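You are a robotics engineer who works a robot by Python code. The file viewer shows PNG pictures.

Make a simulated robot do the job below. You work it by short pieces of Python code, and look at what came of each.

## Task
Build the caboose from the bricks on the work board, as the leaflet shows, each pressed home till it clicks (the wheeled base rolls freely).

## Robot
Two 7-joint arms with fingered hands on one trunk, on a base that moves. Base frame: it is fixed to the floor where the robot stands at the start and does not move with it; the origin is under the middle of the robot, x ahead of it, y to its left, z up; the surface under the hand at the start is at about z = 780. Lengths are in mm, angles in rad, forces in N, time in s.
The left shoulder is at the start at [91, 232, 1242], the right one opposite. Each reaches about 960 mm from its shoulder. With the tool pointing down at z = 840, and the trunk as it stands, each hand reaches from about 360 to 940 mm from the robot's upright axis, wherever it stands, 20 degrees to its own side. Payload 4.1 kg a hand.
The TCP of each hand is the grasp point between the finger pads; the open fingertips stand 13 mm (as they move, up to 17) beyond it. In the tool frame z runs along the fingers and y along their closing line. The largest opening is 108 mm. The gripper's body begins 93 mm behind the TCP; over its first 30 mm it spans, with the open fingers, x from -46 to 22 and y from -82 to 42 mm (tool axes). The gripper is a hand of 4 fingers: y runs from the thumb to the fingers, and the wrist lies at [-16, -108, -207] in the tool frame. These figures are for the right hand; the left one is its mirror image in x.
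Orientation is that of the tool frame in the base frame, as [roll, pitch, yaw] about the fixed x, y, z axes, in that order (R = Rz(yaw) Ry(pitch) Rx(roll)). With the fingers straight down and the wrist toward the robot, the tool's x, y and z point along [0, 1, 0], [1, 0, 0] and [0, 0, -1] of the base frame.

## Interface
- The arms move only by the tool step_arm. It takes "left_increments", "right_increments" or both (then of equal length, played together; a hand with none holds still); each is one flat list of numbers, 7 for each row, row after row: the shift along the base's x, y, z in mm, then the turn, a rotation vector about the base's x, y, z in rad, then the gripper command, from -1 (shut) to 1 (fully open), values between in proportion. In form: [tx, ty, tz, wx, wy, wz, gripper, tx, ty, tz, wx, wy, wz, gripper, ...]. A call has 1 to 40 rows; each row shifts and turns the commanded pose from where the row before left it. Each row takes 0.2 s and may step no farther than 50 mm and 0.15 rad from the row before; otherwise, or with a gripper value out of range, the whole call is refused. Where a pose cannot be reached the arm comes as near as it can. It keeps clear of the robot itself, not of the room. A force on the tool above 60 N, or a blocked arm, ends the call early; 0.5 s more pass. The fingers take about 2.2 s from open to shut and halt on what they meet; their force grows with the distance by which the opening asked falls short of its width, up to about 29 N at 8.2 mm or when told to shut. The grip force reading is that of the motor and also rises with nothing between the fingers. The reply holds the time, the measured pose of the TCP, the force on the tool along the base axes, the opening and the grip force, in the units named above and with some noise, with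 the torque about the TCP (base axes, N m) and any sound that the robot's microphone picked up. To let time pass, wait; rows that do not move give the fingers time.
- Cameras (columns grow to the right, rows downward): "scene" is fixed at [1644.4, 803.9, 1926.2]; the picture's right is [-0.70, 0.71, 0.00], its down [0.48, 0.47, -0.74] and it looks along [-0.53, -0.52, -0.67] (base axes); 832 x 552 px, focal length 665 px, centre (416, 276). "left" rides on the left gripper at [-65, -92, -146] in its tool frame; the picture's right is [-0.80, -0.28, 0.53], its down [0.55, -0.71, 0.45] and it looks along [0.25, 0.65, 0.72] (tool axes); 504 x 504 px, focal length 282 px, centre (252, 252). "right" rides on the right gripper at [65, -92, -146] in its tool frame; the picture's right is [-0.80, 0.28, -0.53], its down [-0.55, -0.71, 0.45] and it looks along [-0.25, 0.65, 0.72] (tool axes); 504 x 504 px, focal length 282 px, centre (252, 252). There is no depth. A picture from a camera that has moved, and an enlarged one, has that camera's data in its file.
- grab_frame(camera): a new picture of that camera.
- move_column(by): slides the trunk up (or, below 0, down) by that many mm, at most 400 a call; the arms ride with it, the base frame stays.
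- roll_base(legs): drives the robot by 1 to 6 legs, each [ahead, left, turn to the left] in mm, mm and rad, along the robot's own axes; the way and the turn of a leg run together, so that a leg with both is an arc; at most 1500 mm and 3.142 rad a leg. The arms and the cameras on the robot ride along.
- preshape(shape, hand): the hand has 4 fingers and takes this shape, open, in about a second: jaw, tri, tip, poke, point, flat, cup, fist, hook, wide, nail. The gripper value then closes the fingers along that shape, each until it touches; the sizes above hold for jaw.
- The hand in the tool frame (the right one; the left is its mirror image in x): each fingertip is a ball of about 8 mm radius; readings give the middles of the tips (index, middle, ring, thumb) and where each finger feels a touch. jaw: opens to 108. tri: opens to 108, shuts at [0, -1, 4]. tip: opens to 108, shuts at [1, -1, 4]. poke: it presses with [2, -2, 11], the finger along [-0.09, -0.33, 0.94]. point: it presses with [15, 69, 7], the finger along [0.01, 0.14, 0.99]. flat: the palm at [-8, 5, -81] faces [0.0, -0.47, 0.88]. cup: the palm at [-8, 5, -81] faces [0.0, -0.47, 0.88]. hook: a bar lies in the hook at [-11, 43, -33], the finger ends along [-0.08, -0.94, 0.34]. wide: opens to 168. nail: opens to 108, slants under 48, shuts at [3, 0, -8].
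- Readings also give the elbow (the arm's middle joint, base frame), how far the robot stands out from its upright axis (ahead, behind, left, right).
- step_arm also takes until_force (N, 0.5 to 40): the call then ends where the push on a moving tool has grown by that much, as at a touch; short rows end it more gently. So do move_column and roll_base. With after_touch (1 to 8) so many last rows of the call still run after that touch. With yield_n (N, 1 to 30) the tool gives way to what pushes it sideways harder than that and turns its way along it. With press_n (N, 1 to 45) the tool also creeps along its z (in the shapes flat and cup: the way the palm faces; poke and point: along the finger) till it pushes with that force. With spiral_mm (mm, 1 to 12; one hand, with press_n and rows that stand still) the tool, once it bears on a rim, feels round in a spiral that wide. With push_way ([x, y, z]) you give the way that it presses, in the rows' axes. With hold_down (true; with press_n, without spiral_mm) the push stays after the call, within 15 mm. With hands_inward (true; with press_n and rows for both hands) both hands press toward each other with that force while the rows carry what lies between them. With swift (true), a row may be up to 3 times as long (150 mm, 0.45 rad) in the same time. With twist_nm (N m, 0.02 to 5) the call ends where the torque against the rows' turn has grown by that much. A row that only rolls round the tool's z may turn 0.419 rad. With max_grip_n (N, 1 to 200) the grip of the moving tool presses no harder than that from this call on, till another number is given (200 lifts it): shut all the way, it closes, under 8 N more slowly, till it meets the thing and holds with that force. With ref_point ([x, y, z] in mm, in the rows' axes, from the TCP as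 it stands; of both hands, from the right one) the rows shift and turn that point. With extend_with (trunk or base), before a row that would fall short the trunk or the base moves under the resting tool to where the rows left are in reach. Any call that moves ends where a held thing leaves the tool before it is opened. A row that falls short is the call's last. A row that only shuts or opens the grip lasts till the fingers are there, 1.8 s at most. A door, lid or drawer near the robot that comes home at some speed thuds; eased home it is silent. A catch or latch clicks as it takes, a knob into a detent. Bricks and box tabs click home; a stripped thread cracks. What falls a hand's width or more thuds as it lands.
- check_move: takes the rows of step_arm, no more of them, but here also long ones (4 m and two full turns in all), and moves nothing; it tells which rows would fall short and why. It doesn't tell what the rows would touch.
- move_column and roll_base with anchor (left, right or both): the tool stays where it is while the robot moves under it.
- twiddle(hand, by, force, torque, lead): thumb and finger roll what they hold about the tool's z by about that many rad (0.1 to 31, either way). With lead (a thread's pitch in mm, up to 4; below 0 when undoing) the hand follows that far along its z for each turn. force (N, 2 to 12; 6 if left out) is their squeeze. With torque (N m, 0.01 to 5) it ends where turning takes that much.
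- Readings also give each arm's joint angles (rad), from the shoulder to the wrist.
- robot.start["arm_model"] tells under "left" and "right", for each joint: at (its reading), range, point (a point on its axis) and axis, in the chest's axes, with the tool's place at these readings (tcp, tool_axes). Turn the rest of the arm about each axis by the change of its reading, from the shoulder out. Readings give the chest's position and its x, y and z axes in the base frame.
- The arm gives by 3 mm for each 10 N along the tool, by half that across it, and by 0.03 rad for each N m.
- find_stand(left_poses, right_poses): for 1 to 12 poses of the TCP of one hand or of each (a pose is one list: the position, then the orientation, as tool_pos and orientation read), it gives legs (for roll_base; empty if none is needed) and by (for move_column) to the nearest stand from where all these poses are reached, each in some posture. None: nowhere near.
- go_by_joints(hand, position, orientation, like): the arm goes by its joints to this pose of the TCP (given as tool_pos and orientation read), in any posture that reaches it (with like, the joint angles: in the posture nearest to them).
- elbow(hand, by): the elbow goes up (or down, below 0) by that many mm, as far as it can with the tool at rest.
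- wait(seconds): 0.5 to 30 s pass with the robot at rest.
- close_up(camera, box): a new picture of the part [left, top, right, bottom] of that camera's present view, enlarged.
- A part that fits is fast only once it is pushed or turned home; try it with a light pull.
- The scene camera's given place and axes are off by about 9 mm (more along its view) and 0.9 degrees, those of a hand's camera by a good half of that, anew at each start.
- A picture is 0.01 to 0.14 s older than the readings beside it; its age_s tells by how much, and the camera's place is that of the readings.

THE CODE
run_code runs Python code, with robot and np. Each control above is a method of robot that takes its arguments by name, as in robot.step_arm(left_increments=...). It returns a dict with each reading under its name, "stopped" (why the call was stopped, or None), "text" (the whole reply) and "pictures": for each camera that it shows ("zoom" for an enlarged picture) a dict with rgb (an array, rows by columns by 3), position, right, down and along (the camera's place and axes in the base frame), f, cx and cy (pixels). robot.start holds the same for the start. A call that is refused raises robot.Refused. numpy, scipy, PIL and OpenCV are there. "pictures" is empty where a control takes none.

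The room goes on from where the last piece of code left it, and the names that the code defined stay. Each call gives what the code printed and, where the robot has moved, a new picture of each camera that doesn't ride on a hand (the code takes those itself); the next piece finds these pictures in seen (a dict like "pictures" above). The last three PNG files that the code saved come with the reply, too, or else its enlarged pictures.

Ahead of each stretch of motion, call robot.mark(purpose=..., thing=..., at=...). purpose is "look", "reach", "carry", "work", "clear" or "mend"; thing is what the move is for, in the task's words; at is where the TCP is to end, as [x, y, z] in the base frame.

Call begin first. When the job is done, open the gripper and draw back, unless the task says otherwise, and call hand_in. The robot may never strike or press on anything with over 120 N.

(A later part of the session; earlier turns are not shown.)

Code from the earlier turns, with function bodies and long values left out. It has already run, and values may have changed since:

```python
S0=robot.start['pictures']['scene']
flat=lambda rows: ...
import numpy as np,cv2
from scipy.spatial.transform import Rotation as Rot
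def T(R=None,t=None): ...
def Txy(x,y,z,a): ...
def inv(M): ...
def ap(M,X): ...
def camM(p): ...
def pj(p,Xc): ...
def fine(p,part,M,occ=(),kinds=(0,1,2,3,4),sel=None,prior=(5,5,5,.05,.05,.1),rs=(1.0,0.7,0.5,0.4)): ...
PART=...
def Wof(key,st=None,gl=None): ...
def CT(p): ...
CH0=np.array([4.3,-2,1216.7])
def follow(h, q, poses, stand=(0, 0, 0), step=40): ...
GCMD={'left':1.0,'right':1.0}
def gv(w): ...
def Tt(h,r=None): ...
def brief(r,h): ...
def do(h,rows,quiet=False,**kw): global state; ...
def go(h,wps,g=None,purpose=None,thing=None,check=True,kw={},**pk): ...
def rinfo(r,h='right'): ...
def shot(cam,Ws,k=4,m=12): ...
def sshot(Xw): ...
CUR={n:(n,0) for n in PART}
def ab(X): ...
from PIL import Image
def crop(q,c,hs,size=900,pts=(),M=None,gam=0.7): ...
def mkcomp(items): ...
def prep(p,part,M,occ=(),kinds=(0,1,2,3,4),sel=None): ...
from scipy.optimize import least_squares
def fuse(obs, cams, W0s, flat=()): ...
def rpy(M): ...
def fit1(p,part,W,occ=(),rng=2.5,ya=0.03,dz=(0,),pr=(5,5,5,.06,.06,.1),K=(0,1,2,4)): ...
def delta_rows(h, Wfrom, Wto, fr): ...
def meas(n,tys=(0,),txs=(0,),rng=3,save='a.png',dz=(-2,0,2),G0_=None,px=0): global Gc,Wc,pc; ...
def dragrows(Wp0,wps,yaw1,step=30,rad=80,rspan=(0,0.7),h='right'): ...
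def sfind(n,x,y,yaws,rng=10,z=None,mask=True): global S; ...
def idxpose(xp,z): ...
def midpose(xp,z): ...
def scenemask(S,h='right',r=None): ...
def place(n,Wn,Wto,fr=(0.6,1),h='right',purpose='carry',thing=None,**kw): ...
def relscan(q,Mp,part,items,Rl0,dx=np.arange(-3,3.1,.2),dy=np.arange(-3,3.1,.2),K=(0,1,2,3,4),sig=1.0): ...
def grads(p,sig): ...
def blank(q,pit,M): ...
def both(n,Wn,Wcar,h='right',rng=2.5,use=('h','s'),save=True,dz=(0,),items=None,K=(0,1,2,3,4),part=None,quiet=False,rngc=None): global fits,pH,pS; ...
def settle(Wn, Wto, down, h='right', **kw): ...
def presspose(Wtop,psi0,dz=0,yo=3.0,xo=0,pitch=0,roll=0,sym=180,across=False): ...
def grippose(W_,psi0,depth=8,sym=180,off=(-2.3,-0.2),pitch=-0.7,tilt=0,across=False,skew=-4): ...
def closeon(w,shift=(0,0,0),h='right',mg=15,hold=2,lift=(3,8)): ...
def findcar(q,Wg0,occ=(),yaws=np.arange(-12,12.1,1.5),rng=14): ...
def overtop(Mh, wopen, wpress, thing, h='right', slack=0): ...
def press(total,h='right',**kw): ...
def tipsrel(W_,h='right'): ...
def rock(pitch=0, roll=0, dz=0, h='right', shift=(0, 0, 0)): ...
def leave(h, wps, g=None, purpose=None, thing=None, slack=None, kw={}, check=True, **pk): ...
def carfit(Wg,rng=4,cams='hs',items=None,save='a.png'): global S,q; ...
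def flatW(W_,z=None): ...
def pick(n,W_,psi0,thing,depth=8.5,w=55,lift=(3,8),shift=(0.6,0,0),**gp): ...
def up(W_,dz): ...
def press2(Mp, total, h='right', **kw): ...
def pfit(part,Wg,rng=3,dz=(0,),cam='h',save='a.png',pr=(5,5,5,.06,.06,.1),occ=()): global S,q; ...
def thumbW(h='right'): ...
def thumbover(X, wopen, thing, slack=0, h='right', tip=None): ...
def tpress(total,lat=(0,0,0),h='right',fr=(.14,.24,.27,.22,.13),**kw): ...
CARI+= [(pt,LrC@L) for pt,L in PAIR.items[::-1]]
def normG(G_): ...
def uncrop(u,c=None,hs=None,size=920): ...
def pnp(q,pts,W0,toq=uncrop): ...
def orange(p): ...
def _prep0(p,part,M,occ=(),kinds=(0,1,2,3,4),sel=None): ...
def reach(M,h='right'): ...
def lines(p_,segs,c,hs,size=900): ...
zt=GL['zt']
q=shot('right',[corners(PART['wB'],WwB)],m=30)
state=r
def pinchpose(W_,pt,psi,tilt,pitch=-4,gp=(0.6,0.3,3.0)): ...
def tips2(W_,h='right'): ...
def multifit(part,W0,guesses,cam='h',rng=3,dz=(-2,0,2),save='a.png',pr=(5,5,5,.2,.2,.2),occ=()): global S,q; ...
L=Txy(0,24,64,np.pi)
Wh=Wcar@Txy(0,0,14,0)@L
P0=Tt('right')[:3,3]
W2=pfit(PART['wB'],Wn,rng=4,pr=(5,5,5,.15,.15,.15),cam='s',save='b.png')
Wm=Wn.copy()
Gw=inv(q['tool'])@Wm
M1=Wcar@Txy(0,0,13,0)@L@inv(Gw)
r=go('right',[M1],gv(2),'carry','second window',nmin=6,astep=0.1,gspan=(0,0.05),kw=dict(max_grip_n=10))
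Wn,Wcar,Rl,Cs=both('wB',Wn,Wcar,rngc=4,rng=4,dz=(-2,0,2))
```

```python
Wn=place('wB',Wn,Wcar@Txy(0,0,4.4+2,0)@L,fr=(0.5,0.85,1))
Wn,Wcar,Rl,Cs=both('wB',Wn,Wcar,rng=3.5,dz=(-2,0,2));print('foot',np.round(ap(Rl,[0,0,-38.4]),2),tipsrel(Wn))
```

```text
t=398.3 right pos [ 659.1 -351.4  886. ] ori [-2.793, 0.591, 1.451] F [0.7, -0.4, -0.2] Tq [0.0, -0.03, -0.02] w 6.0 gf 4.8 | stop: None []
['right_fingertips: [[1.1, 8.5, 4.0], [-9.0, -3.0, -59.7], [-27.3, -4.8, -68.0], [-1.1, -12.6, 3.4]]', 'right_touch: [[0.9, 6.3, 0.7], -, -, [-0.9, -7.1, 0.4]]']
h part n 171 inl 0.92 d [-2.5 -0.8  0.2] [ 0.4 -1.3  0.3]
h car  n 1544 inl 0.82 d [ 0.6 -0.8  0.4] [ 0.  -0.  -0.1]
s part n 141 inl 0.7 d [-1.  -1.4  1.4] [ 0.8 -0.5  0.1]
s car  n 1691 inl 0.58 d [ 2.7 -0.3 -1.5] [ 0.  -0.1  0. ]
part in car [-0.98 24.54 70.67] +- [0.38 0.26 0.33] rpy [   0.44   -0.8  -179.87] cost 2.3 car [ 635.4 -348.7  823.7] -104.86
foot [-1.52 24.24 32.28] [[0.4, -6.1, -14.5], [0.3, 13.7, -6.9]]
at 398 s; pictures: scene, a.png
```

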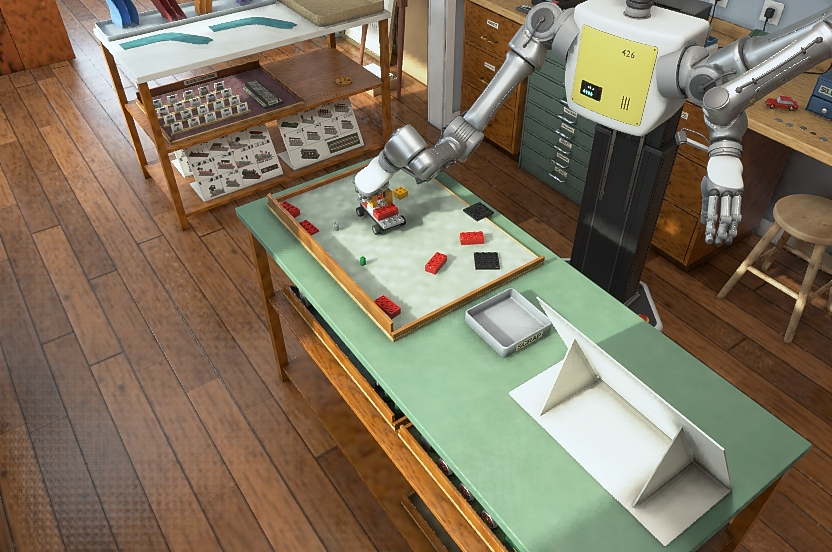

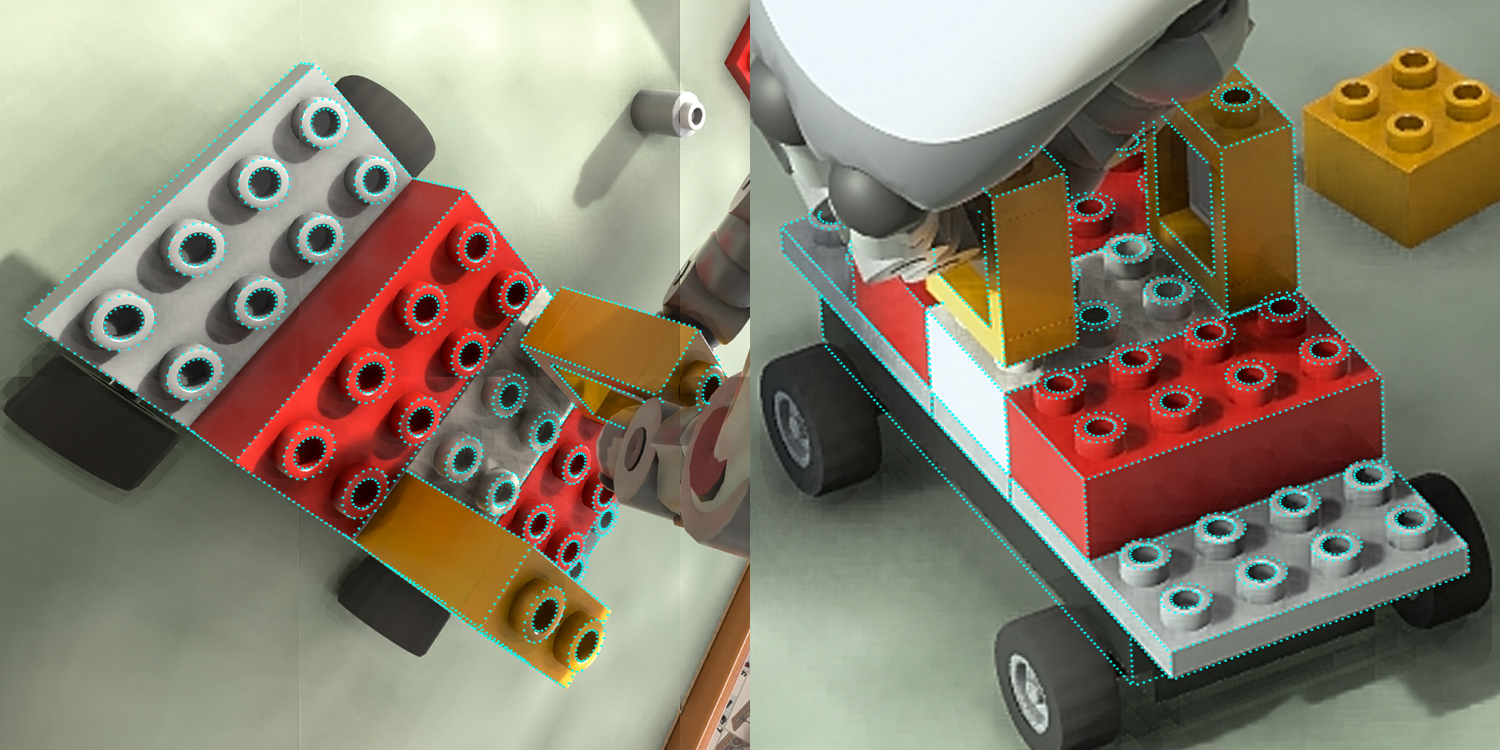

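```python
Wn=settle(Wn,Wcar@Txy(0.15,0,0,0)@L,-1.0)
Wn,Wcar,Rl,Cs=both('wB',Wn,Wcar,rng=3,dz=(-1.5,0,1.5));print('foot',np.round(ap(Rl,[0,0,-38.4]),2),tipsrel(Wn))
```

```text
t=399.6 right pos [ 659.8 -352.6  881.9] ori [-2.808, 0.608, 1.439] F [1.0, -0.2, 2.7] Tq [-0.01, -0.07, -0.01] w 5.7 gf 7.5 | stop: None []
['right_fingertips: [[0.8, 8.7, 4.8], [-9.0, -3.0, -59.7], [-27.3, -4.8, -68.0], [-1.1, -12.6, 3.4]]', 'right_touch: [[1.8, 4.5, 2.7], -, -, [-1.1, -6.9, -1.3]]']
h part n 162 inl 0.93 d [-2.3 -1.1 -0.7] [ 3.6 -0.   0.2]
h car  n 1511 inl 0.74 d [ 0.  -0.4  0.6] [-0. -0.  0.]
s part n 126 inl 0.79 d [-2.3 -0.2 -1.1] [3.7 1.3 0.1]
s car  n 1613 inl 0.6 d [ 1.9 -0.  -1.5] [-0.1 -0.1  0.1]
part in car [-0.49 25.81 67.62] +- [0.38 0.27 0.31] rpy [  2.84   1.25 179.83] cost 2.0 car [ 635.4 -349.   823.7] -104.83
foot [ 0.35 23.9  29.27] [[-0.1, -6.6, -15.6], [0.3, 13.7, -8.7]]
at 400 s; pictures: scene, a.png
```

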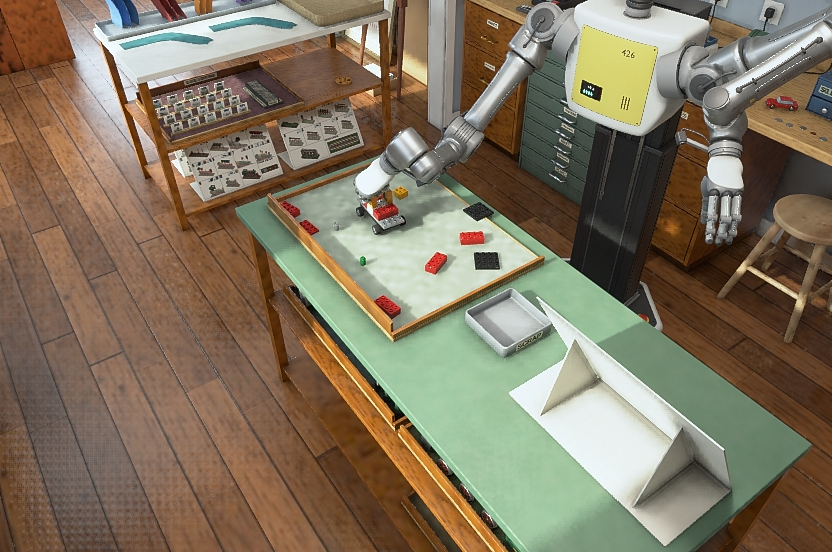

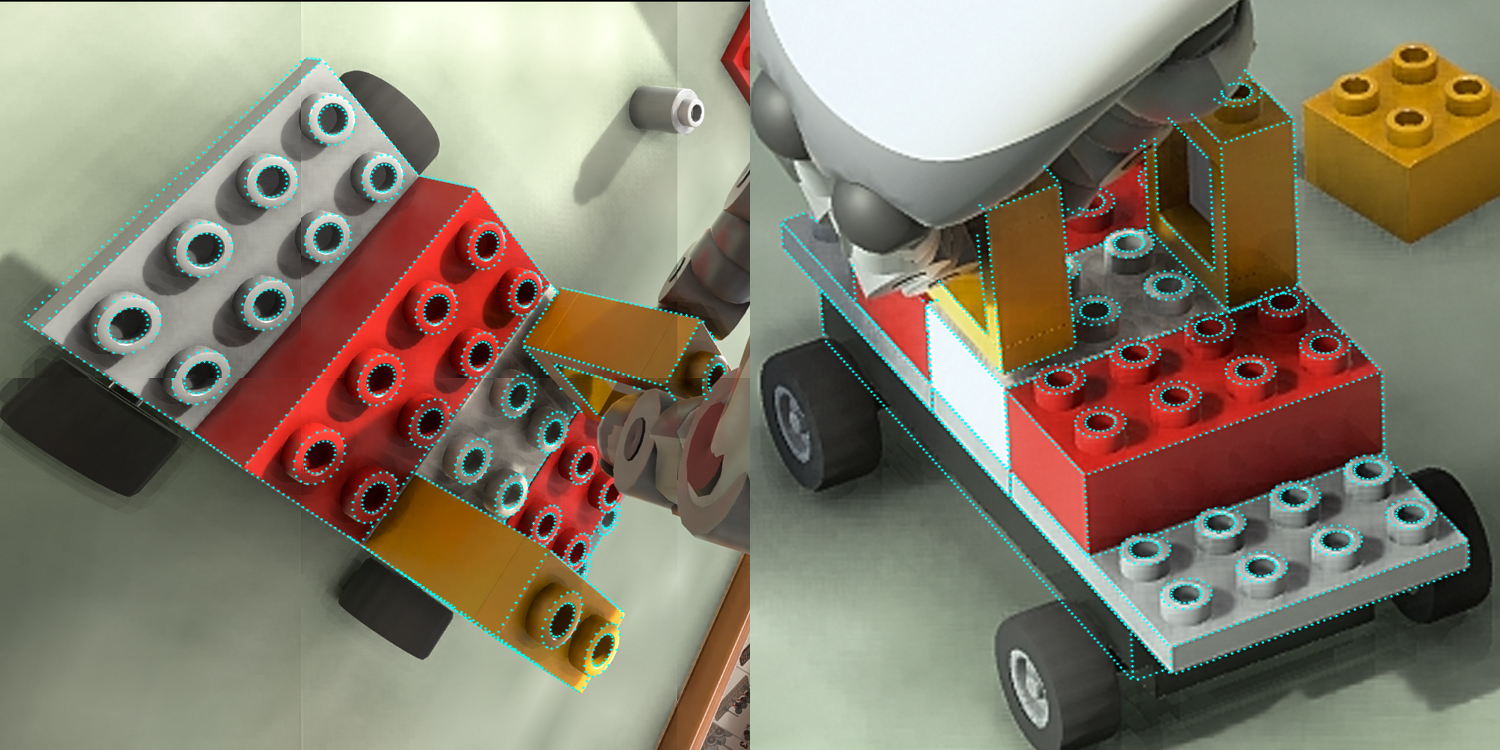

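```python
robot.mark(purpose='work',thing='second window',at=[float(v) for v in Tt('right')[:3,3]-[0,0,4]])
d=Wcar[:3,:3]@[0.6,-2.0,0];g=GCMD['right']
r=do('right',[[d[0]*.6,d[1]*.6,-0.5,0,0,0,g],[d[0]*.4,d[1]*.4,-1.5,0,0,0,g],[0,0,-2,0,0,0,g],[0,0,-2,0,0,0,g],[0,0,-1,0,0,0,g]]);rinfo(r)
Wn,Wcar,Rl,Cs=both('wB',Wcar@Txy(0,0,1,0)@L,Wcar,rng=3,dz=(-1.5,0,1.5));print('foot',np.round(ap(Rl,[0,0,-38.4]),2),tipsrel(Wn))
```

```text
t=401.5 right pos [ 658.5 -352.6  876.9] ori [-2.815, 0.608, 1.439] F [3.1, -1.2, 7.5] Tq [-0.02, -0.11, 0.04] w 7.2 gf 9.8 | stop: None []
['right_fingertips: [[1.2, 8.6, 4.2], [-8.6, -1.2, -64.0], [-27.3, -4.8, -70.1], [0.4, -11.6, 2.5]]', 'right_touch: [[2.0, 3.7, 3.9], -, -, [-0.1, -7.2, -3.0]]']
h part n 126 inl 0.91 d [-0.9 -1.3 -2.1] [ 3.   0.2 -1.3]
h car  n 1753 inl 0.83 d [-1.3 -1.  -0.4] [ 0.1 -0.  -0.6]
s part n 93 inl 0.72 d [-1.8 -1.  -2.7] [ 2.6 -0.5  1. ]
s car  n 1495 inl 0.59 d [ 1.  -1.1 -1.4] [-0.1 -0.1 -0.7]
part in car [ 0.22 25.82 64.41] +- [0.42 0.29 0.51] rpy [   2.9     0.27 -179.98] cost 2.3 car [ 634.9 -347.8  823.7] -105.49
foot [ 0.4  23.88 26.06] [[0.1, -6.2, -17.1], [1.4, 13.1, -11.0]]
at 401 s; pictures: scene, a.png
```

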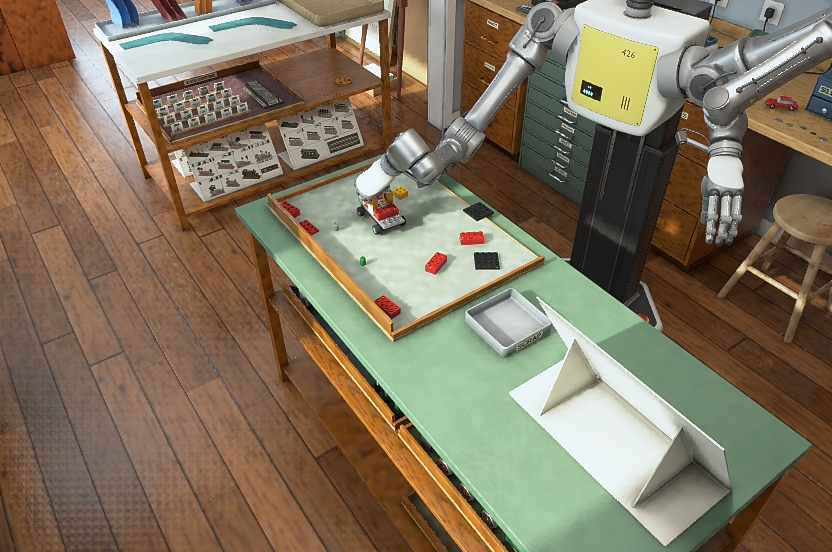

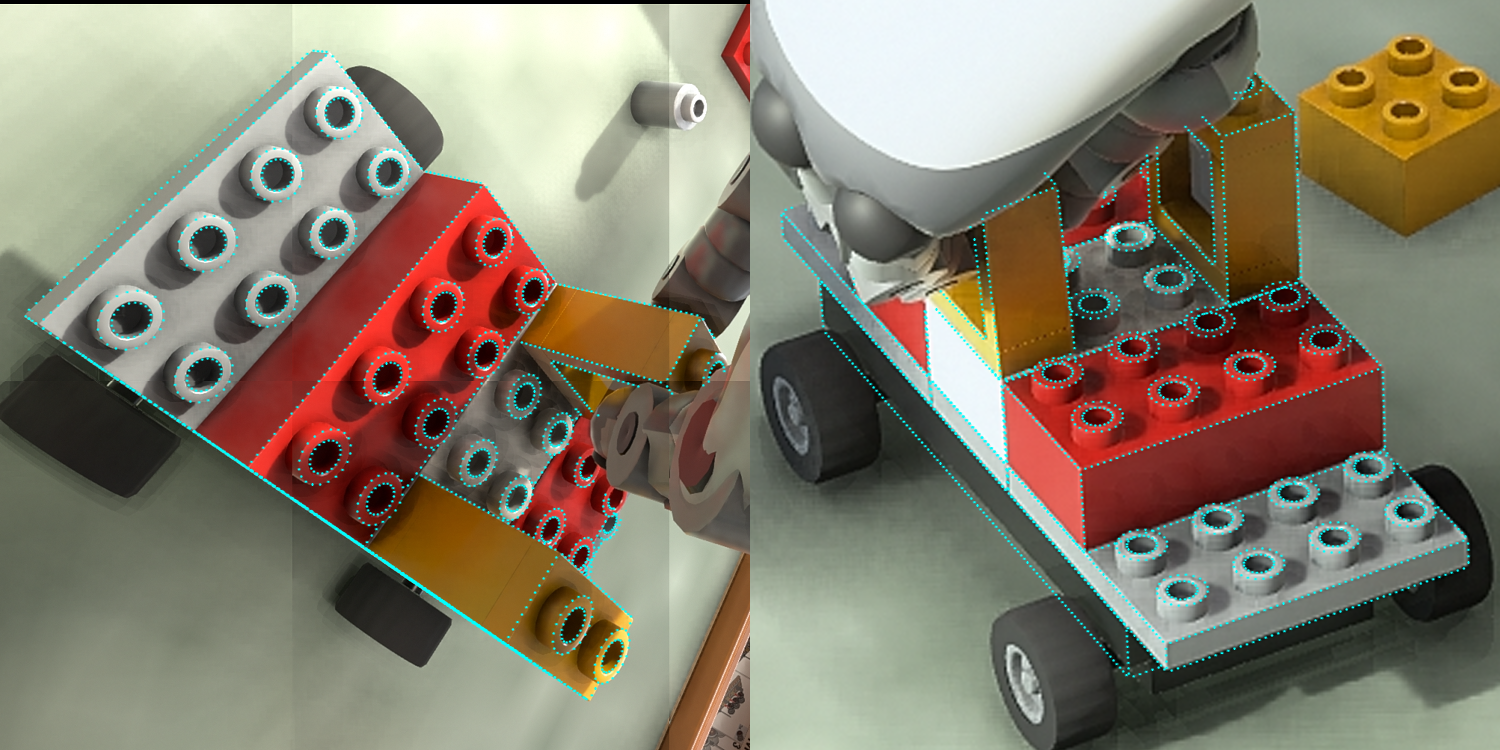

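```python
ax=Wcar[:3,0];g=GCMD['right']
# +u axis: a positive turn takes the top toward -v
gp=(np.array(state['right_fingertips'][0])+np.array(state['right_fingertips'][3]))/2
r=do('right',[[0,0,-0.3]+list(ax*0.045)+[g]]*3,ref_point=[float(v) for v in Tt('right')[:3,:3]@gp]);rinfo(r)
Wn,Wcar,Rl,Cs=both('wB',Wcar@Txy(0,0.5,0,0)@L,Wcar,rng=3,dz=(-1.5,0,1.5));print('foot',np.round(ap(Rl,[0,0,-38.4]),2),tipsrel(Wn))
```

```text
t=402.6 right pos [ 656.5 -351.5  877. ] ori [-2.974, 0.616, 1.35] F [3.1, -0.3, 6.1] Tq [-0.02, -0.08, 0.03] w 6.6 gf 10.1 | stop: None ['heard: click']
['right_fingertips: [[2.3, 8.8, 3.9], [-8.6, -1.2, -64.0], [-27.3, -4.8, -70.1], [1.4, -10.0, 2.1]]', 'right_touch: [[2.2, 3.8, 4.0], -, -, [-0.9, -7.3, -5.1]]']
h part n 127 inl 0.94 d [-1.5 -0.8 -0.5] [ 0.5  0.1 -1. ]
h car  n 1771 inl 0.85 d [-0.4  0.3  0.5] [-0.1 -0.1 -0.1]
s part n 98 inl 0.71 d [-2.7  1.  -2.3] [ 0.  -0.2  1.3]
s car  n 1495 inl 0.6 d [ 1.8 -0.6 -1.9] [-0.1 -0.1 -0. ]
part in car [ 0.04 24.11 64.38] +- [0.36 0.3  0.39] rpy [  0.25   0.34 179.65] cost 2.2 car [ 635.3 -347.6  823.7] -105.58
foot [ 0.26 23.94 25.98] [[1.3, -5.5, -16.7], [2.3, 12.9, -12.2]]
at 403 s; pictures: scene, a.png
```

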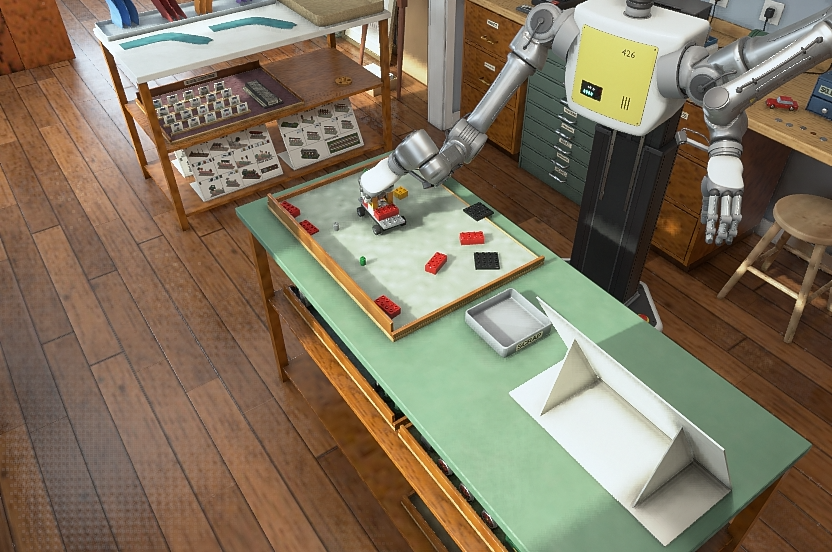

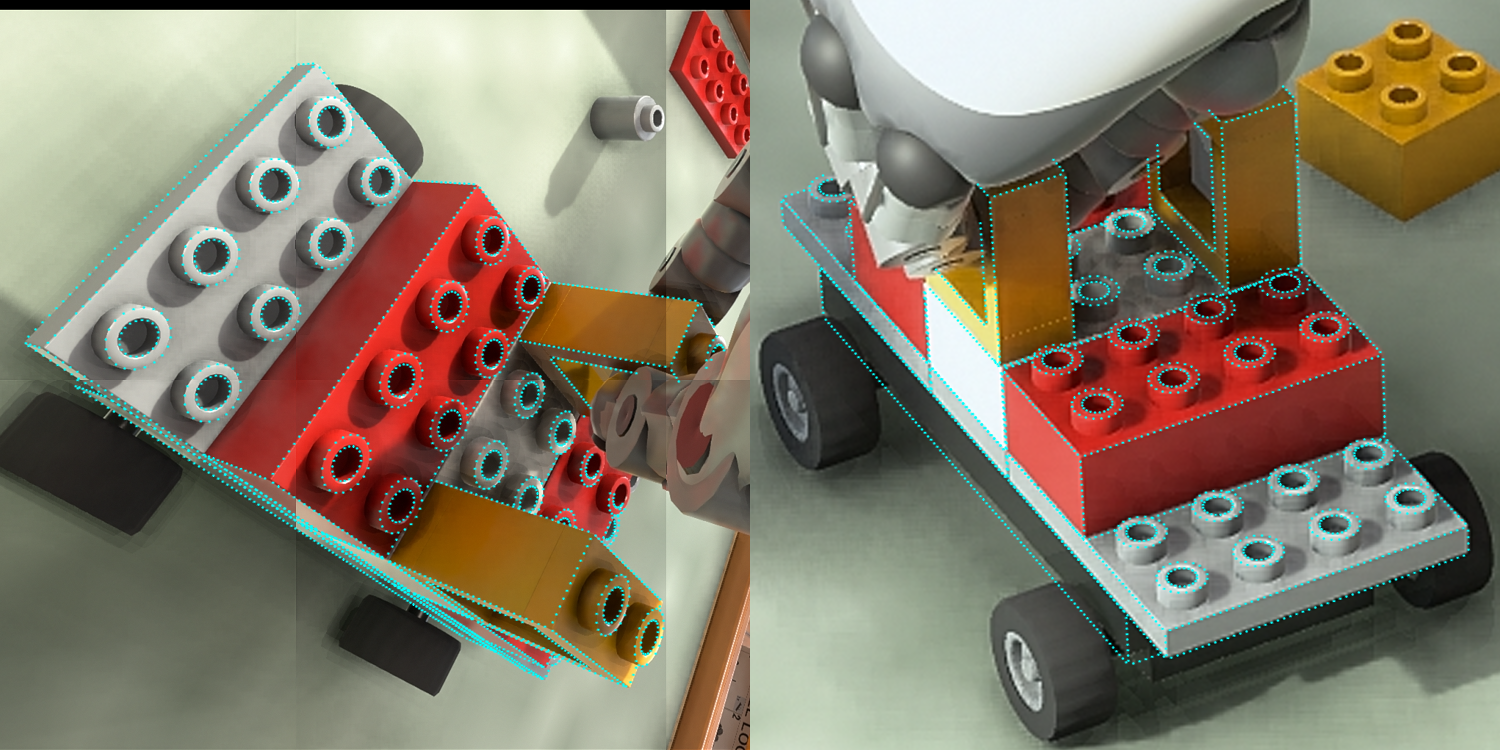

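```python
CARI.append((PART['wB'],L))
g=GCMD['right'];P0=Tt('right')[:3,3];dv=Wcar[:3,1]
WrE=Wof(CUR['rE'])
Mh=up(grippose(WrE,14.6),26)
robot.mark(purpose='clear',thing='second window',at=[float(P0[0]+12),float(P0[1]+25),float(P0[2]+62)])
rv=Rot.from_matrix(Mh[:3,:3]@Tt('right')[:3,:3].T).as_rotvec()
r=do('right',[list(dv*1.8+[0,0,2.5])+[0,0,0,g],list(dv*2.5)+[0,0,0,gv(29)],[0,0,0,0,0,0,gv(29)],[0,0,10,0,0,0,gv(29)],[0,0,22,0,0,0,gv(29)],[3,8,20]+list(rv*0.12)+[gv(40)],[5,17,8]+list(rv*0.13)+[gv(60)]],max_grip_n=200)
robot.mark(purpose='reach',thing='red 2x4 brick',at=[float(v) for v in Mh[:3,3]])
r=robot.preshape(shape='tri',hand='right');state=r;GCMD['right']=1.0;brief(r,'right');rinfo(r)
Wcar=carfit(Wcar,rng=3)
```

```text
t=404.6 right pos [ 667.8 -328.3  933.8] ori [-2.991, 0.466, 1.45] F [0.1, -0.8, 0.3] Tq [0.0, 0.03, 0.02] w 48.5 gf 0.0 | stop: None ['heard: pop']
t=405.6 right pos [ 667.8 -328.2  934.2] ori [-2.995, 0.46, 1.449] F [-0.7, -0.6, 1.2] Tq [-0.03, -0.02, 0.0] w 102.8 gf 0.1 | stop: None []
['right_fingertips: [[9.5, 58.9, 5.6], [-10.4, 56.1, 3.4], [-27.5, -7.8, -60.1], [-7.0, -61.3, 2.1]]']
[(np.float64(1.56), np.float64(-4.5), [627.5, -345.8]), (np.float64(1.26), np.float64(-3.0), [627.8, -345.1]), (np.float64(1.06), np.float64(-6.0), [627.5, -345.6]), (np.float64(0.99), np.float64(-1.5), [628.6, -345.6])]
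h 2105 0.86 [ 627.4 -344.3  825.5] [  -0.03   -0.06 -109.76]
[(np.float64(2.31), np.float64(-4.5), [628.2, -343.9]), (np.float64(1.94), np.float64(-3.0), [628.4, -343.2]), (np.float64(1.82), np.float64(-6.0), [627.3, -343.4]), (np.float64(1.54), np.float64(-1.5), [629.2, -343.6])]
s 1989 0.6 [ 626.4 -345.4  821.9] [   0.01   -0.17 -109.79]
at 406 s; pictures: scene, a.png
```

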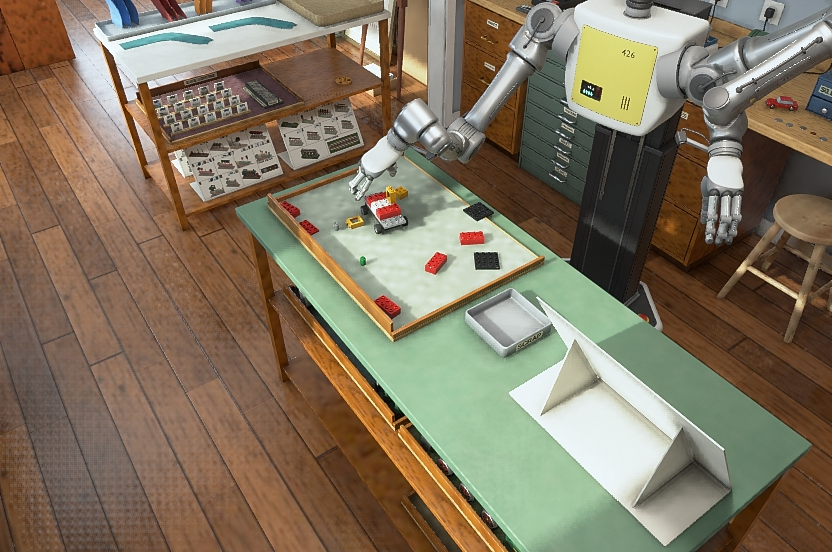

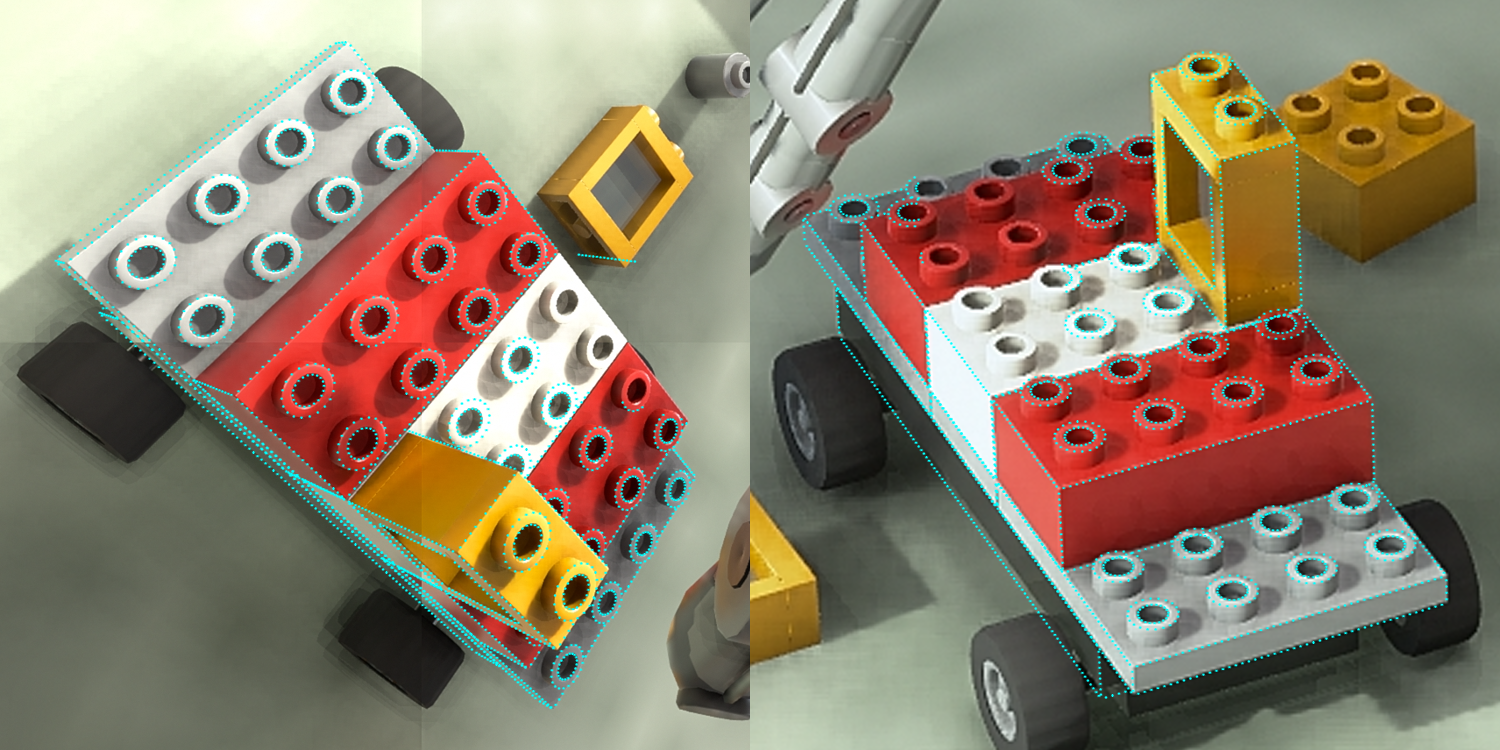

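```python
CARI.pop();Wcar=flatW(Wcar,823.8);Wcar[:2,3]=[627.2,-344.6]
print([(p_,np.round(L_[:3,3],1).tolist()) for p_,L_ in CARI])
Xg=np.array([700,-375,800.])
S=sshot(Xg);c0=pj(S,ap(inv(CT(S)),Xg));crop(S,c0,140,size=840).save('a.png')
q=shot('right',[np.array([[670,-410,791],[740,-340,810],[670,-340,791],[740,-410,810.]])],m=15);c1=pj(q,ap(inv(CT(q)),Xg));crop(q,c1,140,size=840).save('b.png')
```

```text
[((8, 4, 12), [0.0, 0.0, 0.0]), ((4, 4, 6.4), [-48.0, 0.0, 6.4]), ((4, 2, 6.4), [0.0, 0.0, 6.4]), ((4, 2, 19.2), [0.0, 0.0, 25.6]), ((4, 4, 6.4), [48.0, -0.0, 6.4]), ((4, 2, 19.2), [32.0, 0.0, 25.6]), ((4, 2, 19.2), [-32.0, 0.0, 25.6]), ((2, 1, 38.4), [0.0, -24.0, 64.0])]
at 406 s; pictures: a.png, b.png
```

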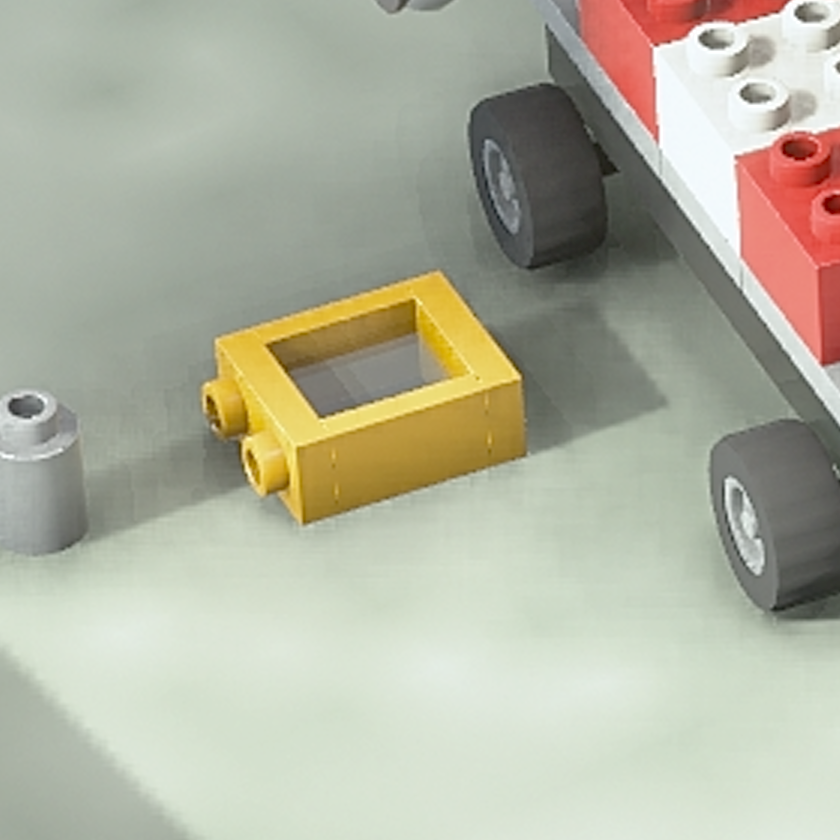

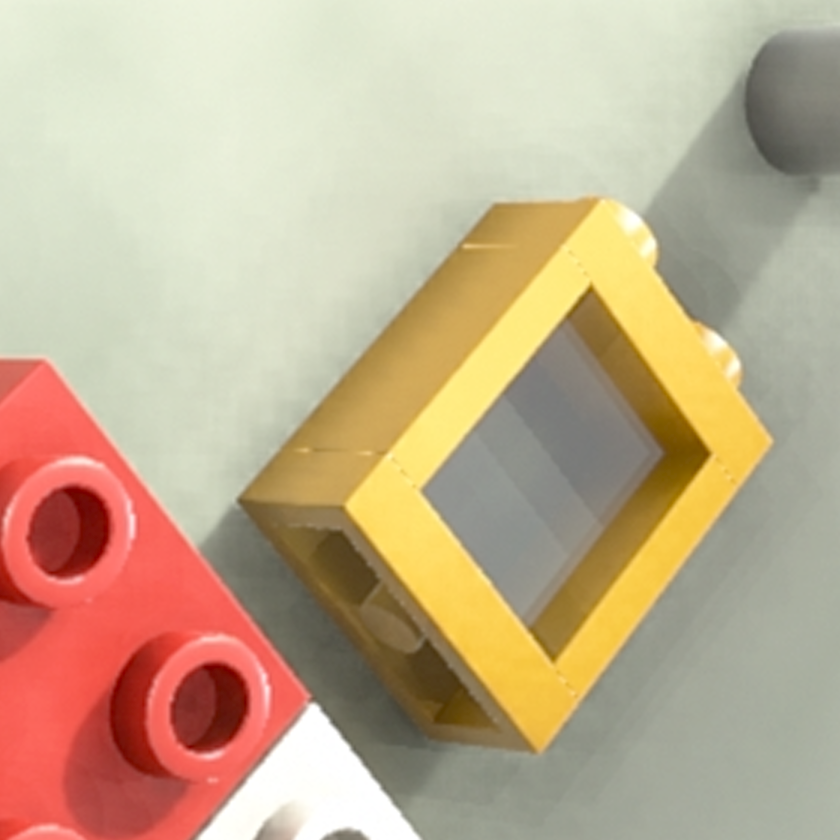

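```python
def lying(x,y,sy):
    s_=np.array([np.cos(sy),np.sin(sy),0]);u_=np.array([0,0,1.]);return T(np.stack([np.cross(u_,s_),u_,s_],1),[x,y,zt+7.9])
pts=[((15.9,7.9,0),(603,197)),((-15.9,7.9,0),(773,440)),((15.9,7.9,-38.4),(347,506)),((-15.9,7.9,-38.4),(540,753)),((15.9,-7.9,0),(496,203)),((15.9,-7.9,-38.4),(240,499))]
Wl=pnp(q,pts,lying(720,-380,-0.35),toq=lambda u:uncrop(u,c1,140,840));print(np.round(Wl,3))
f=fine(q,PART['wB'],inv(CT(q))@Wl,(),kinds=(0,1,2,4),prior=(3,3,3,.05,.05,.05),rs=(1,.7,.5,.4));Wl1=CT(q)@f['M'];print(f['n'],f['inl'],np.round(Wl1[:3,3],1),np.round(Wl1[:3,2],3))
sy=np.arctan2(Wl1[1,2],Wl1[0,2]);print(np.degrees(sy))
pts=[((15.9,7.9,0),(298,446)),((-15.9,7.9,0),(216,338)),((15.9,7.9,-38.4),(522,378)),((-15.9,7.9,-38.4),(439,271)),((15.9,-7.9,0),(303,524)),((15.9,-7.9,-38.4),(526,455))]
s=least_squares(lambda x:(pj(S,ap(inv(CT(S))@lying(*x),np.array([p_[0] for p_ in pts],float)))-np.array([uncrop(p_[1],c0,140,840) for p_ in pts])).ravel(),[720,-380,-0.35]);print(s.x[:2],np.degrees(s.x[2]),np.round(s.fun,1))
Wl=lying(s.x[0],s.x[1],s.x[2])
WcG=Wof(CUR['cG']);print('cG in window',np.round(ap(inv(Wl),WcG[:3,3]),1),'window in car',np.round(ap(inv(Wcar),Wl[:3,3]),1))
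```

```text
res [ 0.3  1.1  0.2  0.3 -0.   0.1  0.8 -0.6 -0.4 -0.4 -0.9 -0.4]
[[   0.3    -0.01    0.95  720.37]
 [   0.95    0.     -0.3  -395.01]
 [  -0.      1.      0.01  797.47]
 [   0.      0.      0.      1.  ]]
307 0.6547231270358306 [ 719.7 -393.9  798.8] [ 0.95 -0.31 -0.  ]
-18.162550966161607
[ 719.04 -391.42] -17.772765249877462 [-0.8  0.1 -0.5 -0.3  0.2 -0.8  0.2 -0.9 -0.   1.2  0.9  0.6]
cG in window [-3.1 11.3 36.3] window in car [ 13.  102.3 -24.5]
at 406 s; pictures: none, as the robot has not moved
```

```python
Wl=lying(719.4,-392.5,np.radians(-18))
GP=(-0.4,-0.3,3.0)
def seq(Ms,h='right',g=0):
    rows=[];M0=Tt(h)
    for M in Ms:
        rows.append(list(M[:3,3]-M0[:3,3])+list(Rot.from_matrix(M[:3,:3]@M0[:3,:3].T).as_rotvec())+[g]);M0=M
    return robot.check_move(**{h+'_increments':flat(rows)})['text'].split('\n')[0]
for al in(20,25,30):
    Mg=pinchpose(Wl,[0,2.6,-7.5],72,-al,pitch=-1,gp=GP);G_=inv(Mg)@Wl
    Lw=Txy(0,24,64,np.pi) if (inv(Wcar)@Wl)[0,0]<0 else Txy(0,24,64,0)
    Mc=Wcar@Lw@inv(G_)
    print(al,np.round(Mg[:3,3]),rpy(Mc),np.round(Mc[:3,3]),seq([up(Mg,30),Mg,up(Mg,90),up(Mc,30),Mc]))
print(Lw)
```

```text
20 [ 713. -390.  805.] [180.    70.   161.24] [ 645. -351.  881.] right hand would fall short: row 1, 2, 3 (row 1: the arm is stretched; short by 11.0 mm and 0.14 rad; another posture of the arm reaches the last pose; with extend_with the robot looks for a place from which the rows are in reach)
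25 [ 713. -390.  805.] [180.    65.   161.24] [ 645. -351.  881.] right hand would fall short: row 1, 2, 3 (row 1: the arm is stretched; short by 16.0 mm and 0.209 rad; another posture of the arm reaches the last pose; with extend_with the robot looks for a place from which the rows are in reach)
30 [ 713. -390.  805.] [180.    60.   161.24] [ 645. -351.  881.] right hand would fall short: row 1, 2, 3, 4 (row 1: the arm is stretched; short by 22.0 mm and 0.279 rad; another posture of the arm reaches the last pose; with extend_with the robot looks for a place from which the rows are in reach)
[[-1. -0.  0.  0.]
 [ 0. -1.  0. 24.]
 [ 0.  0.  1. 64.]
 [ 0.  0.  0.  1.]]
at 406 s; pictures: scene
```

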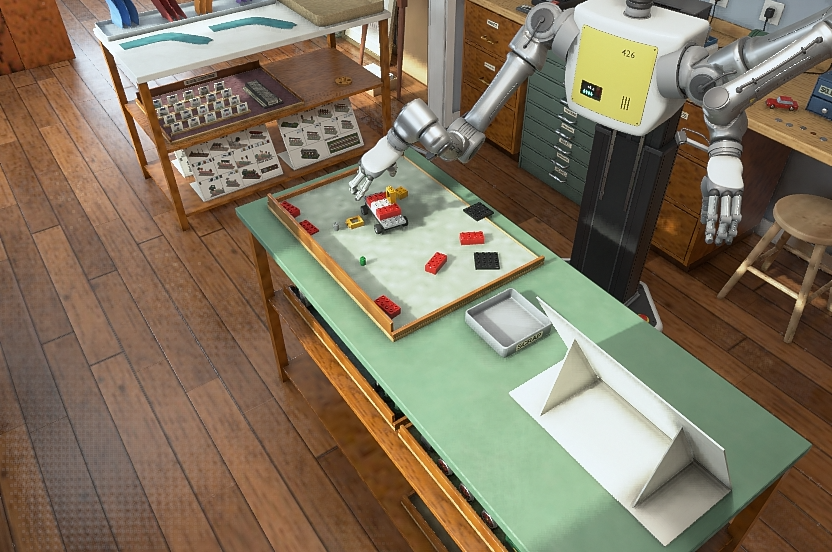

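```python
q0=np.array(state['right_joint angles']);print(q0,state['chest position'],CH0)
Mg=pinchpose(Wl,[0,2.6,-7.5],72,-25,pitch=-1,gp=GP);G_=inv(Mg)@Wl;Mc=Wcar@Lw@inv(G_)
Ms=[up(Mg,30),Mg,up(Mg,90),up(Mc,30),Mc]
for st in((0,0,0),(50,0,0),(0,-100,0),(50,-60,0),(0,0,-10),(40,0,-10)):
    for dz in(0,-80,-150,-220):
        out,qq=follow('right',q0,[(M[:3,3],M[:3,:3],dz) for M in Ms],stand=st);print(st,dz,out,np.round(qq,2))
print(robot.find_stand(right_poses=[list(map(float,list(M[:3,3])+list(Rot.from_matrix(M[:3,:3]).as_euler('xyz')))) for M in Ms])['text'])
```

```text
[ 0.64  0.28 -0.22  1.67 -0.17 -1.9   0.2 ] [3.3, 0.9, 1216.7] [   4.3   -2.  1216.7]
(0, 0, 0) 0 [(55, np.float64(0.2)), (64, np.float64(0.2)), (55, np.float64(0.2)), (113, np.float64(0.02)), (0, np.float64(0.0))] [ 1.1  -0.4   1.65  2.01  0.23 -1.77 -2.82]
(0, 0, 0) -80 [(36, np.float64(0.17)), (43, np.float64(0.21)), (36, np.float64(0.11)), (0, np.float64(0.33)), (0, np.float64(0.38))] [ 0.13  0.98 -0.39  2.13  0.33 -0.58 -0.63]
(0, 0, 0) -150 [(28, np.float64(0.11)), (32, np.float64(0.11)), (28, np.float64(0.04)), (87, np.float64(0.05)), (0, np.float64(0.06))] [ 1.49 -0.31  1.75  2.14 -0.13 -1.95 -2.84]
(0, 0, 0) -220 [(24, np.float64(0.04)), (25, np.float64(0.07)), (28, np.float64(0.0)), (386, np.float64(0.0)), (388, np.float64(0.0))] [ 1.48  0.82 -1.45  0.03  2.86 -1.5  -2.42]
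(50, 0, 0) 0 [(5, np.float64(0.26)), (15, np.float64(0.26)), (5, np.float64(0.24)), (0, np.float64(0.35)), (0, np.float64(0.41))] [-0.06  0.88 -0.4   2.1   0.15 -0.44 -0.64]
(50, 0, 0) -80 [(0, np.float64(0.21)), (0, np.float64(0.26)), (0, np.float64(0.26)), (0, np.float64(0.25)), (0, np.float64(0.3))] [ 0.04  1.17 -0.49  2.21  0.01 -0.48 -0.23]
(50, 0, 0) -150 [(0, np.float64(0.19)), (0, np.float64(0.24)), (0, np.float64(0.23)), (0, np.float64(0.19)), (0, np.float64(0.23))] [ 0.16  1.41 -0.56  2.29 -0.01 -0.5   0.03]
(50, 0, 0) -220 [(0, np.float64(0.15)), (0, np.float64(0.21)), (0, np.float64(0.17)), (0, np.float64(0.16)), (0, np.float64(0.18))] [ 0.38  1.66 -0.7   2.33 -0.01 -0.46  0.28]
(0, -100, 0) 0 [(22, np.float64(0.14)), (31, np.float64(0.14)), (21, np.float64(0.29)), (0, np.float64(0.43)), (0, np.float64(0.5))] [ 0.17  0.74 -0.61  2.02 -0.05 -0.61 -0.49]
(0, -100, 0) -80 [(0, np.float64(0.27)), (4, np.float64(0.3)), (0, np.float64(0.27)), (0, np.float64(0.3)), (0, np.float64(0.35))] [ 0.34  0.95 -0.71  2.16 -0.02 -0.74 -0.26]
(0, -100, 0) -150 [(0, np.float64(0.23)), (0, np.float64(0.28)), (0, np.float64(0.26)), (0, np.float64(0.21)), (0, np.float64(0.25))] [ 0.54  1.15 -0.83  2.26  0.05 -0.8  -0.07]
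(0, -100, 0) -220 [(0, np.float64(0.2)), (0, np.float64(0.25)), (0, np.float64(0.21)), (0, np.float64(0.16)), (0, np.float64(0.18))] [ 0.76  1.3  -0.93  2.34  0.19 -0.83  0.03]
(50, -60, 0) 0 [(0, np.float64(0.32)), (0, np.float64(0.36)), (0, np.float64(0.36)), (0, np.float64(0.32)), (0, np.float64(0.39))] [ 0.02  0.85 -0.55  2.12 -0.09 -0.54 -0.44]
(50, -60, 0) -80 [(0, np.float64(0.29)), (0, np.float64(0.34)), (0, np.float64(0.35)), (0, np.float64(0.19)), (0, np.float64(0.25))] [ 0.16  1.08 -0.64  2.27 -0.07 -0.66 -0.19]
(50, -60, 0) -150 [(0, np.float64(0.26)), (0, np.float64(0.32)), (0, np.float64(0.31)), (0, np.float64(0.1)), (0, np.float64(0.14))] [ 0.33  1.29 -0.7   2.37  0.   -0.72 -0.03]
(50, -60, 0) -220 [(0, np.float64(0.23)), (0, np.float64(0.29)), (0, np.float64(0.26)), (0, np.float64(0.05)), (0, np.float64(0.07))] [ 0.53  1.47 -0.78  2.44  0.13 -0.73  0.09]
(0, 0, -10) 0 [(92, np.float64(0.17)), (101, np.float64(0.17)), (92, np.float64(0.17)), (302, np.float64(0.0)), (287, np.float64(0.0))] [ 1.09  0.47 -1.02  0.03  2.86 -1.15 -3.  ]
(0, 0, -10) -80 [(71, np.float64(0.24)), (77, np.float64(0.28)), (71, np.float64(0.17)), (24, np.float64(0.43)), (0, np.float64(0.47))] [ 0.38  0.84 -0.58  2.04  0.41 -0.63 -0.75]
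(0, 0, -10) -150 [(67, np.float64(0.16)), (70, np.float64(0.2)), (67, np.float64(0.1)), (23, np.float64(0.35)), (0, np.float64(0.38))] [ 0.5   0.95 -0.59  2.13  0.48 -0.71 -0.64]
(0, 0, -10) -220 [(58, np.float64(0.07)), (58, np.float64(0.1)), (61, np.float64(0.0)), (84, np.float64(0.05)), (0, np.float64(0.01))] [ 1.84 -0.39  1.93  2.01 -0.38 -1.82 -2.91]
(40, 0, -10) 0 [(54, np.float64(0.15)), (63, np.float64(0.15)), (54, np.float64(0.15)), (146, np.float64(0.0)), (48, np.float64(0.0))] [ 1.34 -0.4   1.9   1.9   0.04 -1.87 -3.  ]
(40, 0, -10) -80 [(32, np.float64(0.19)), (39, np.float64(0.23)), (32, np.float64(0.12)), (0, np.float64(0.32)), (0, np.float64(0.36))] [ 0.3   0.9  -0.57  2.15  0.34 -0.63 -0.67]
(40, 0, -10) -150 [(22, np.float64(0.12)), (26, np.float64(0.15)), (22, np.float64(0.05)), (91, np.float64(0.0)), (14, np.float64(0.0))] [ 1.72 -0.4   1.97  2.1  -0.27 -1.92 -3.  ]
(40, 0, -10) -220 [(21, np.float64(0.05)), (22, np.float64(0.08)), (23, np.float64(0.0)), (391, np.float64(0.0)), (393, np.float64(0.0))] [ 1.55  0.63 -1.48  0.03  2.86 -1.48 -2.4 ]
legs: [[75.0, -75.0, 0.0], [0.0, 0.0, 0.524]]
by: -200.0
at 406 s; pictures: scene
```

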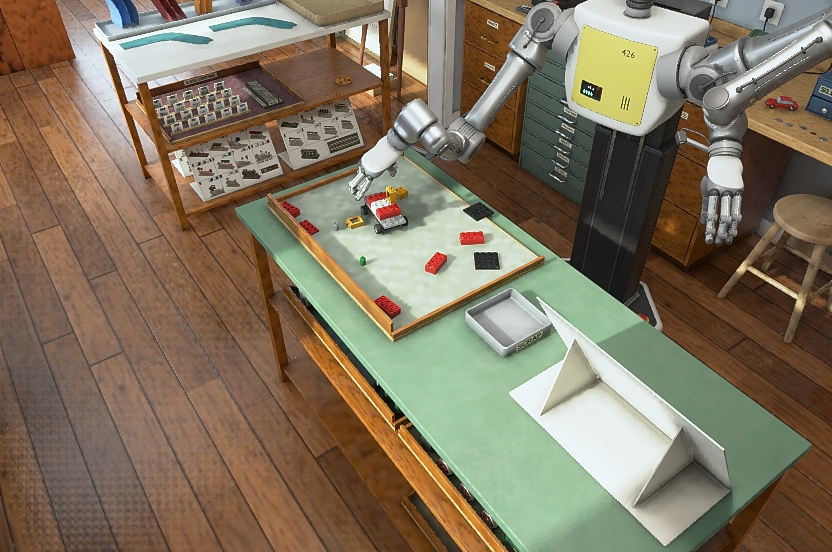

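```python
pl=robot.grab_frame(camera='left')['pictures']['left'];Image.fromarray(pl['rgb']).resize((1008,1008)).save('a.png')
def bp(p_,u,z):
    C_=CT(p_) if 'cam' in p_ else camM(p_);d=C_[:3,:3]@np.array([(u[0]-p_['cx'])/p_['f'],(u[1]-p_['cy'])/p_['f'],1]);return C_[:3,3]+d*(z-C_[2,3])/d[2]
g0=dict(S0);g0['cam']='scene'
for u in((408,146),(810,445),(236,208)):print(np.round(bp(g0,u,780)),np.round(ab(bp(g0,u,780))))
z=robot.close_up(camera='scene',box=[520,200,760,360])['pictures']['zoom'];Image.fromarray(z['rgb']).save('b.png')
print(robot.start['text'][:3000])
```

```text
[ 281. -596.  780.] [-61. -61.]
[539. 809. 780.] [ -49. 1368.]
[ 883. -711.  780.] [551. -70.]
time: 0.0
left_tool_pos: [676.3, -75.6, 1068.3]
left_orientation: [-3.141, -0.001, 1.569]
left_wrist_force: [-0.4, -0.3, 0.5]
left_ft_torque: [-0.01, 0.01, -0.02]
left_grip_width: 107.4
left_grip_force: 0.0
left_shape: jaw
left_fingertips: [[-8.8, 60.7, 3.7], [10.1, 62.3, 3.3], [28.0, 61.9, -0.4], [6.4, -60.5, 2.5]]
left_joint angles: [1.744, 0.506, -1.4, 1.365, -1.953, 1.314, -1.845]
left_elbow: [466.7, 256.8, 1324.3]
right_tool_pos: [405.5, -443.6, 1093.9]
right_orientation: [-3.138, -0.001, 1.569]
right_wrist_force: [-0.6, 0.2, -0.4]
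right_ft_torque: [0.01, -0.01, 0.02]
right_grip_width: 107.4
right_grip_force: 0.1
right_shape: jaw
right_fingertips: [[8.7, 60.6, 4.3], [-10.4, 63.1, 3.8], [-27.0, 62.2, 0.5], [-7.6, -61.9, 1.4]]
right_joint angles: [0.276, 2.566, -0.929, 2.492, 0.363, -0.07, 1.805]
right_elbow: [33.6, -468.1, 1522.0]
trunk travel left (down, up): [-724.0, 216.0]
robot x, y, heading: [1.1, -0.2, 0.001]
stands out: [758.0, 289.0, 324.0, 556.0]
chest position: [4.3, -2.0, 1216.7]
chest axes: [[1.0, 0.0, -0.0033], [0.0, 1.0, 0.0017], [0.0033, -0.0017, 1.0]]
at 406 s; pictures: a.png, b.png
```

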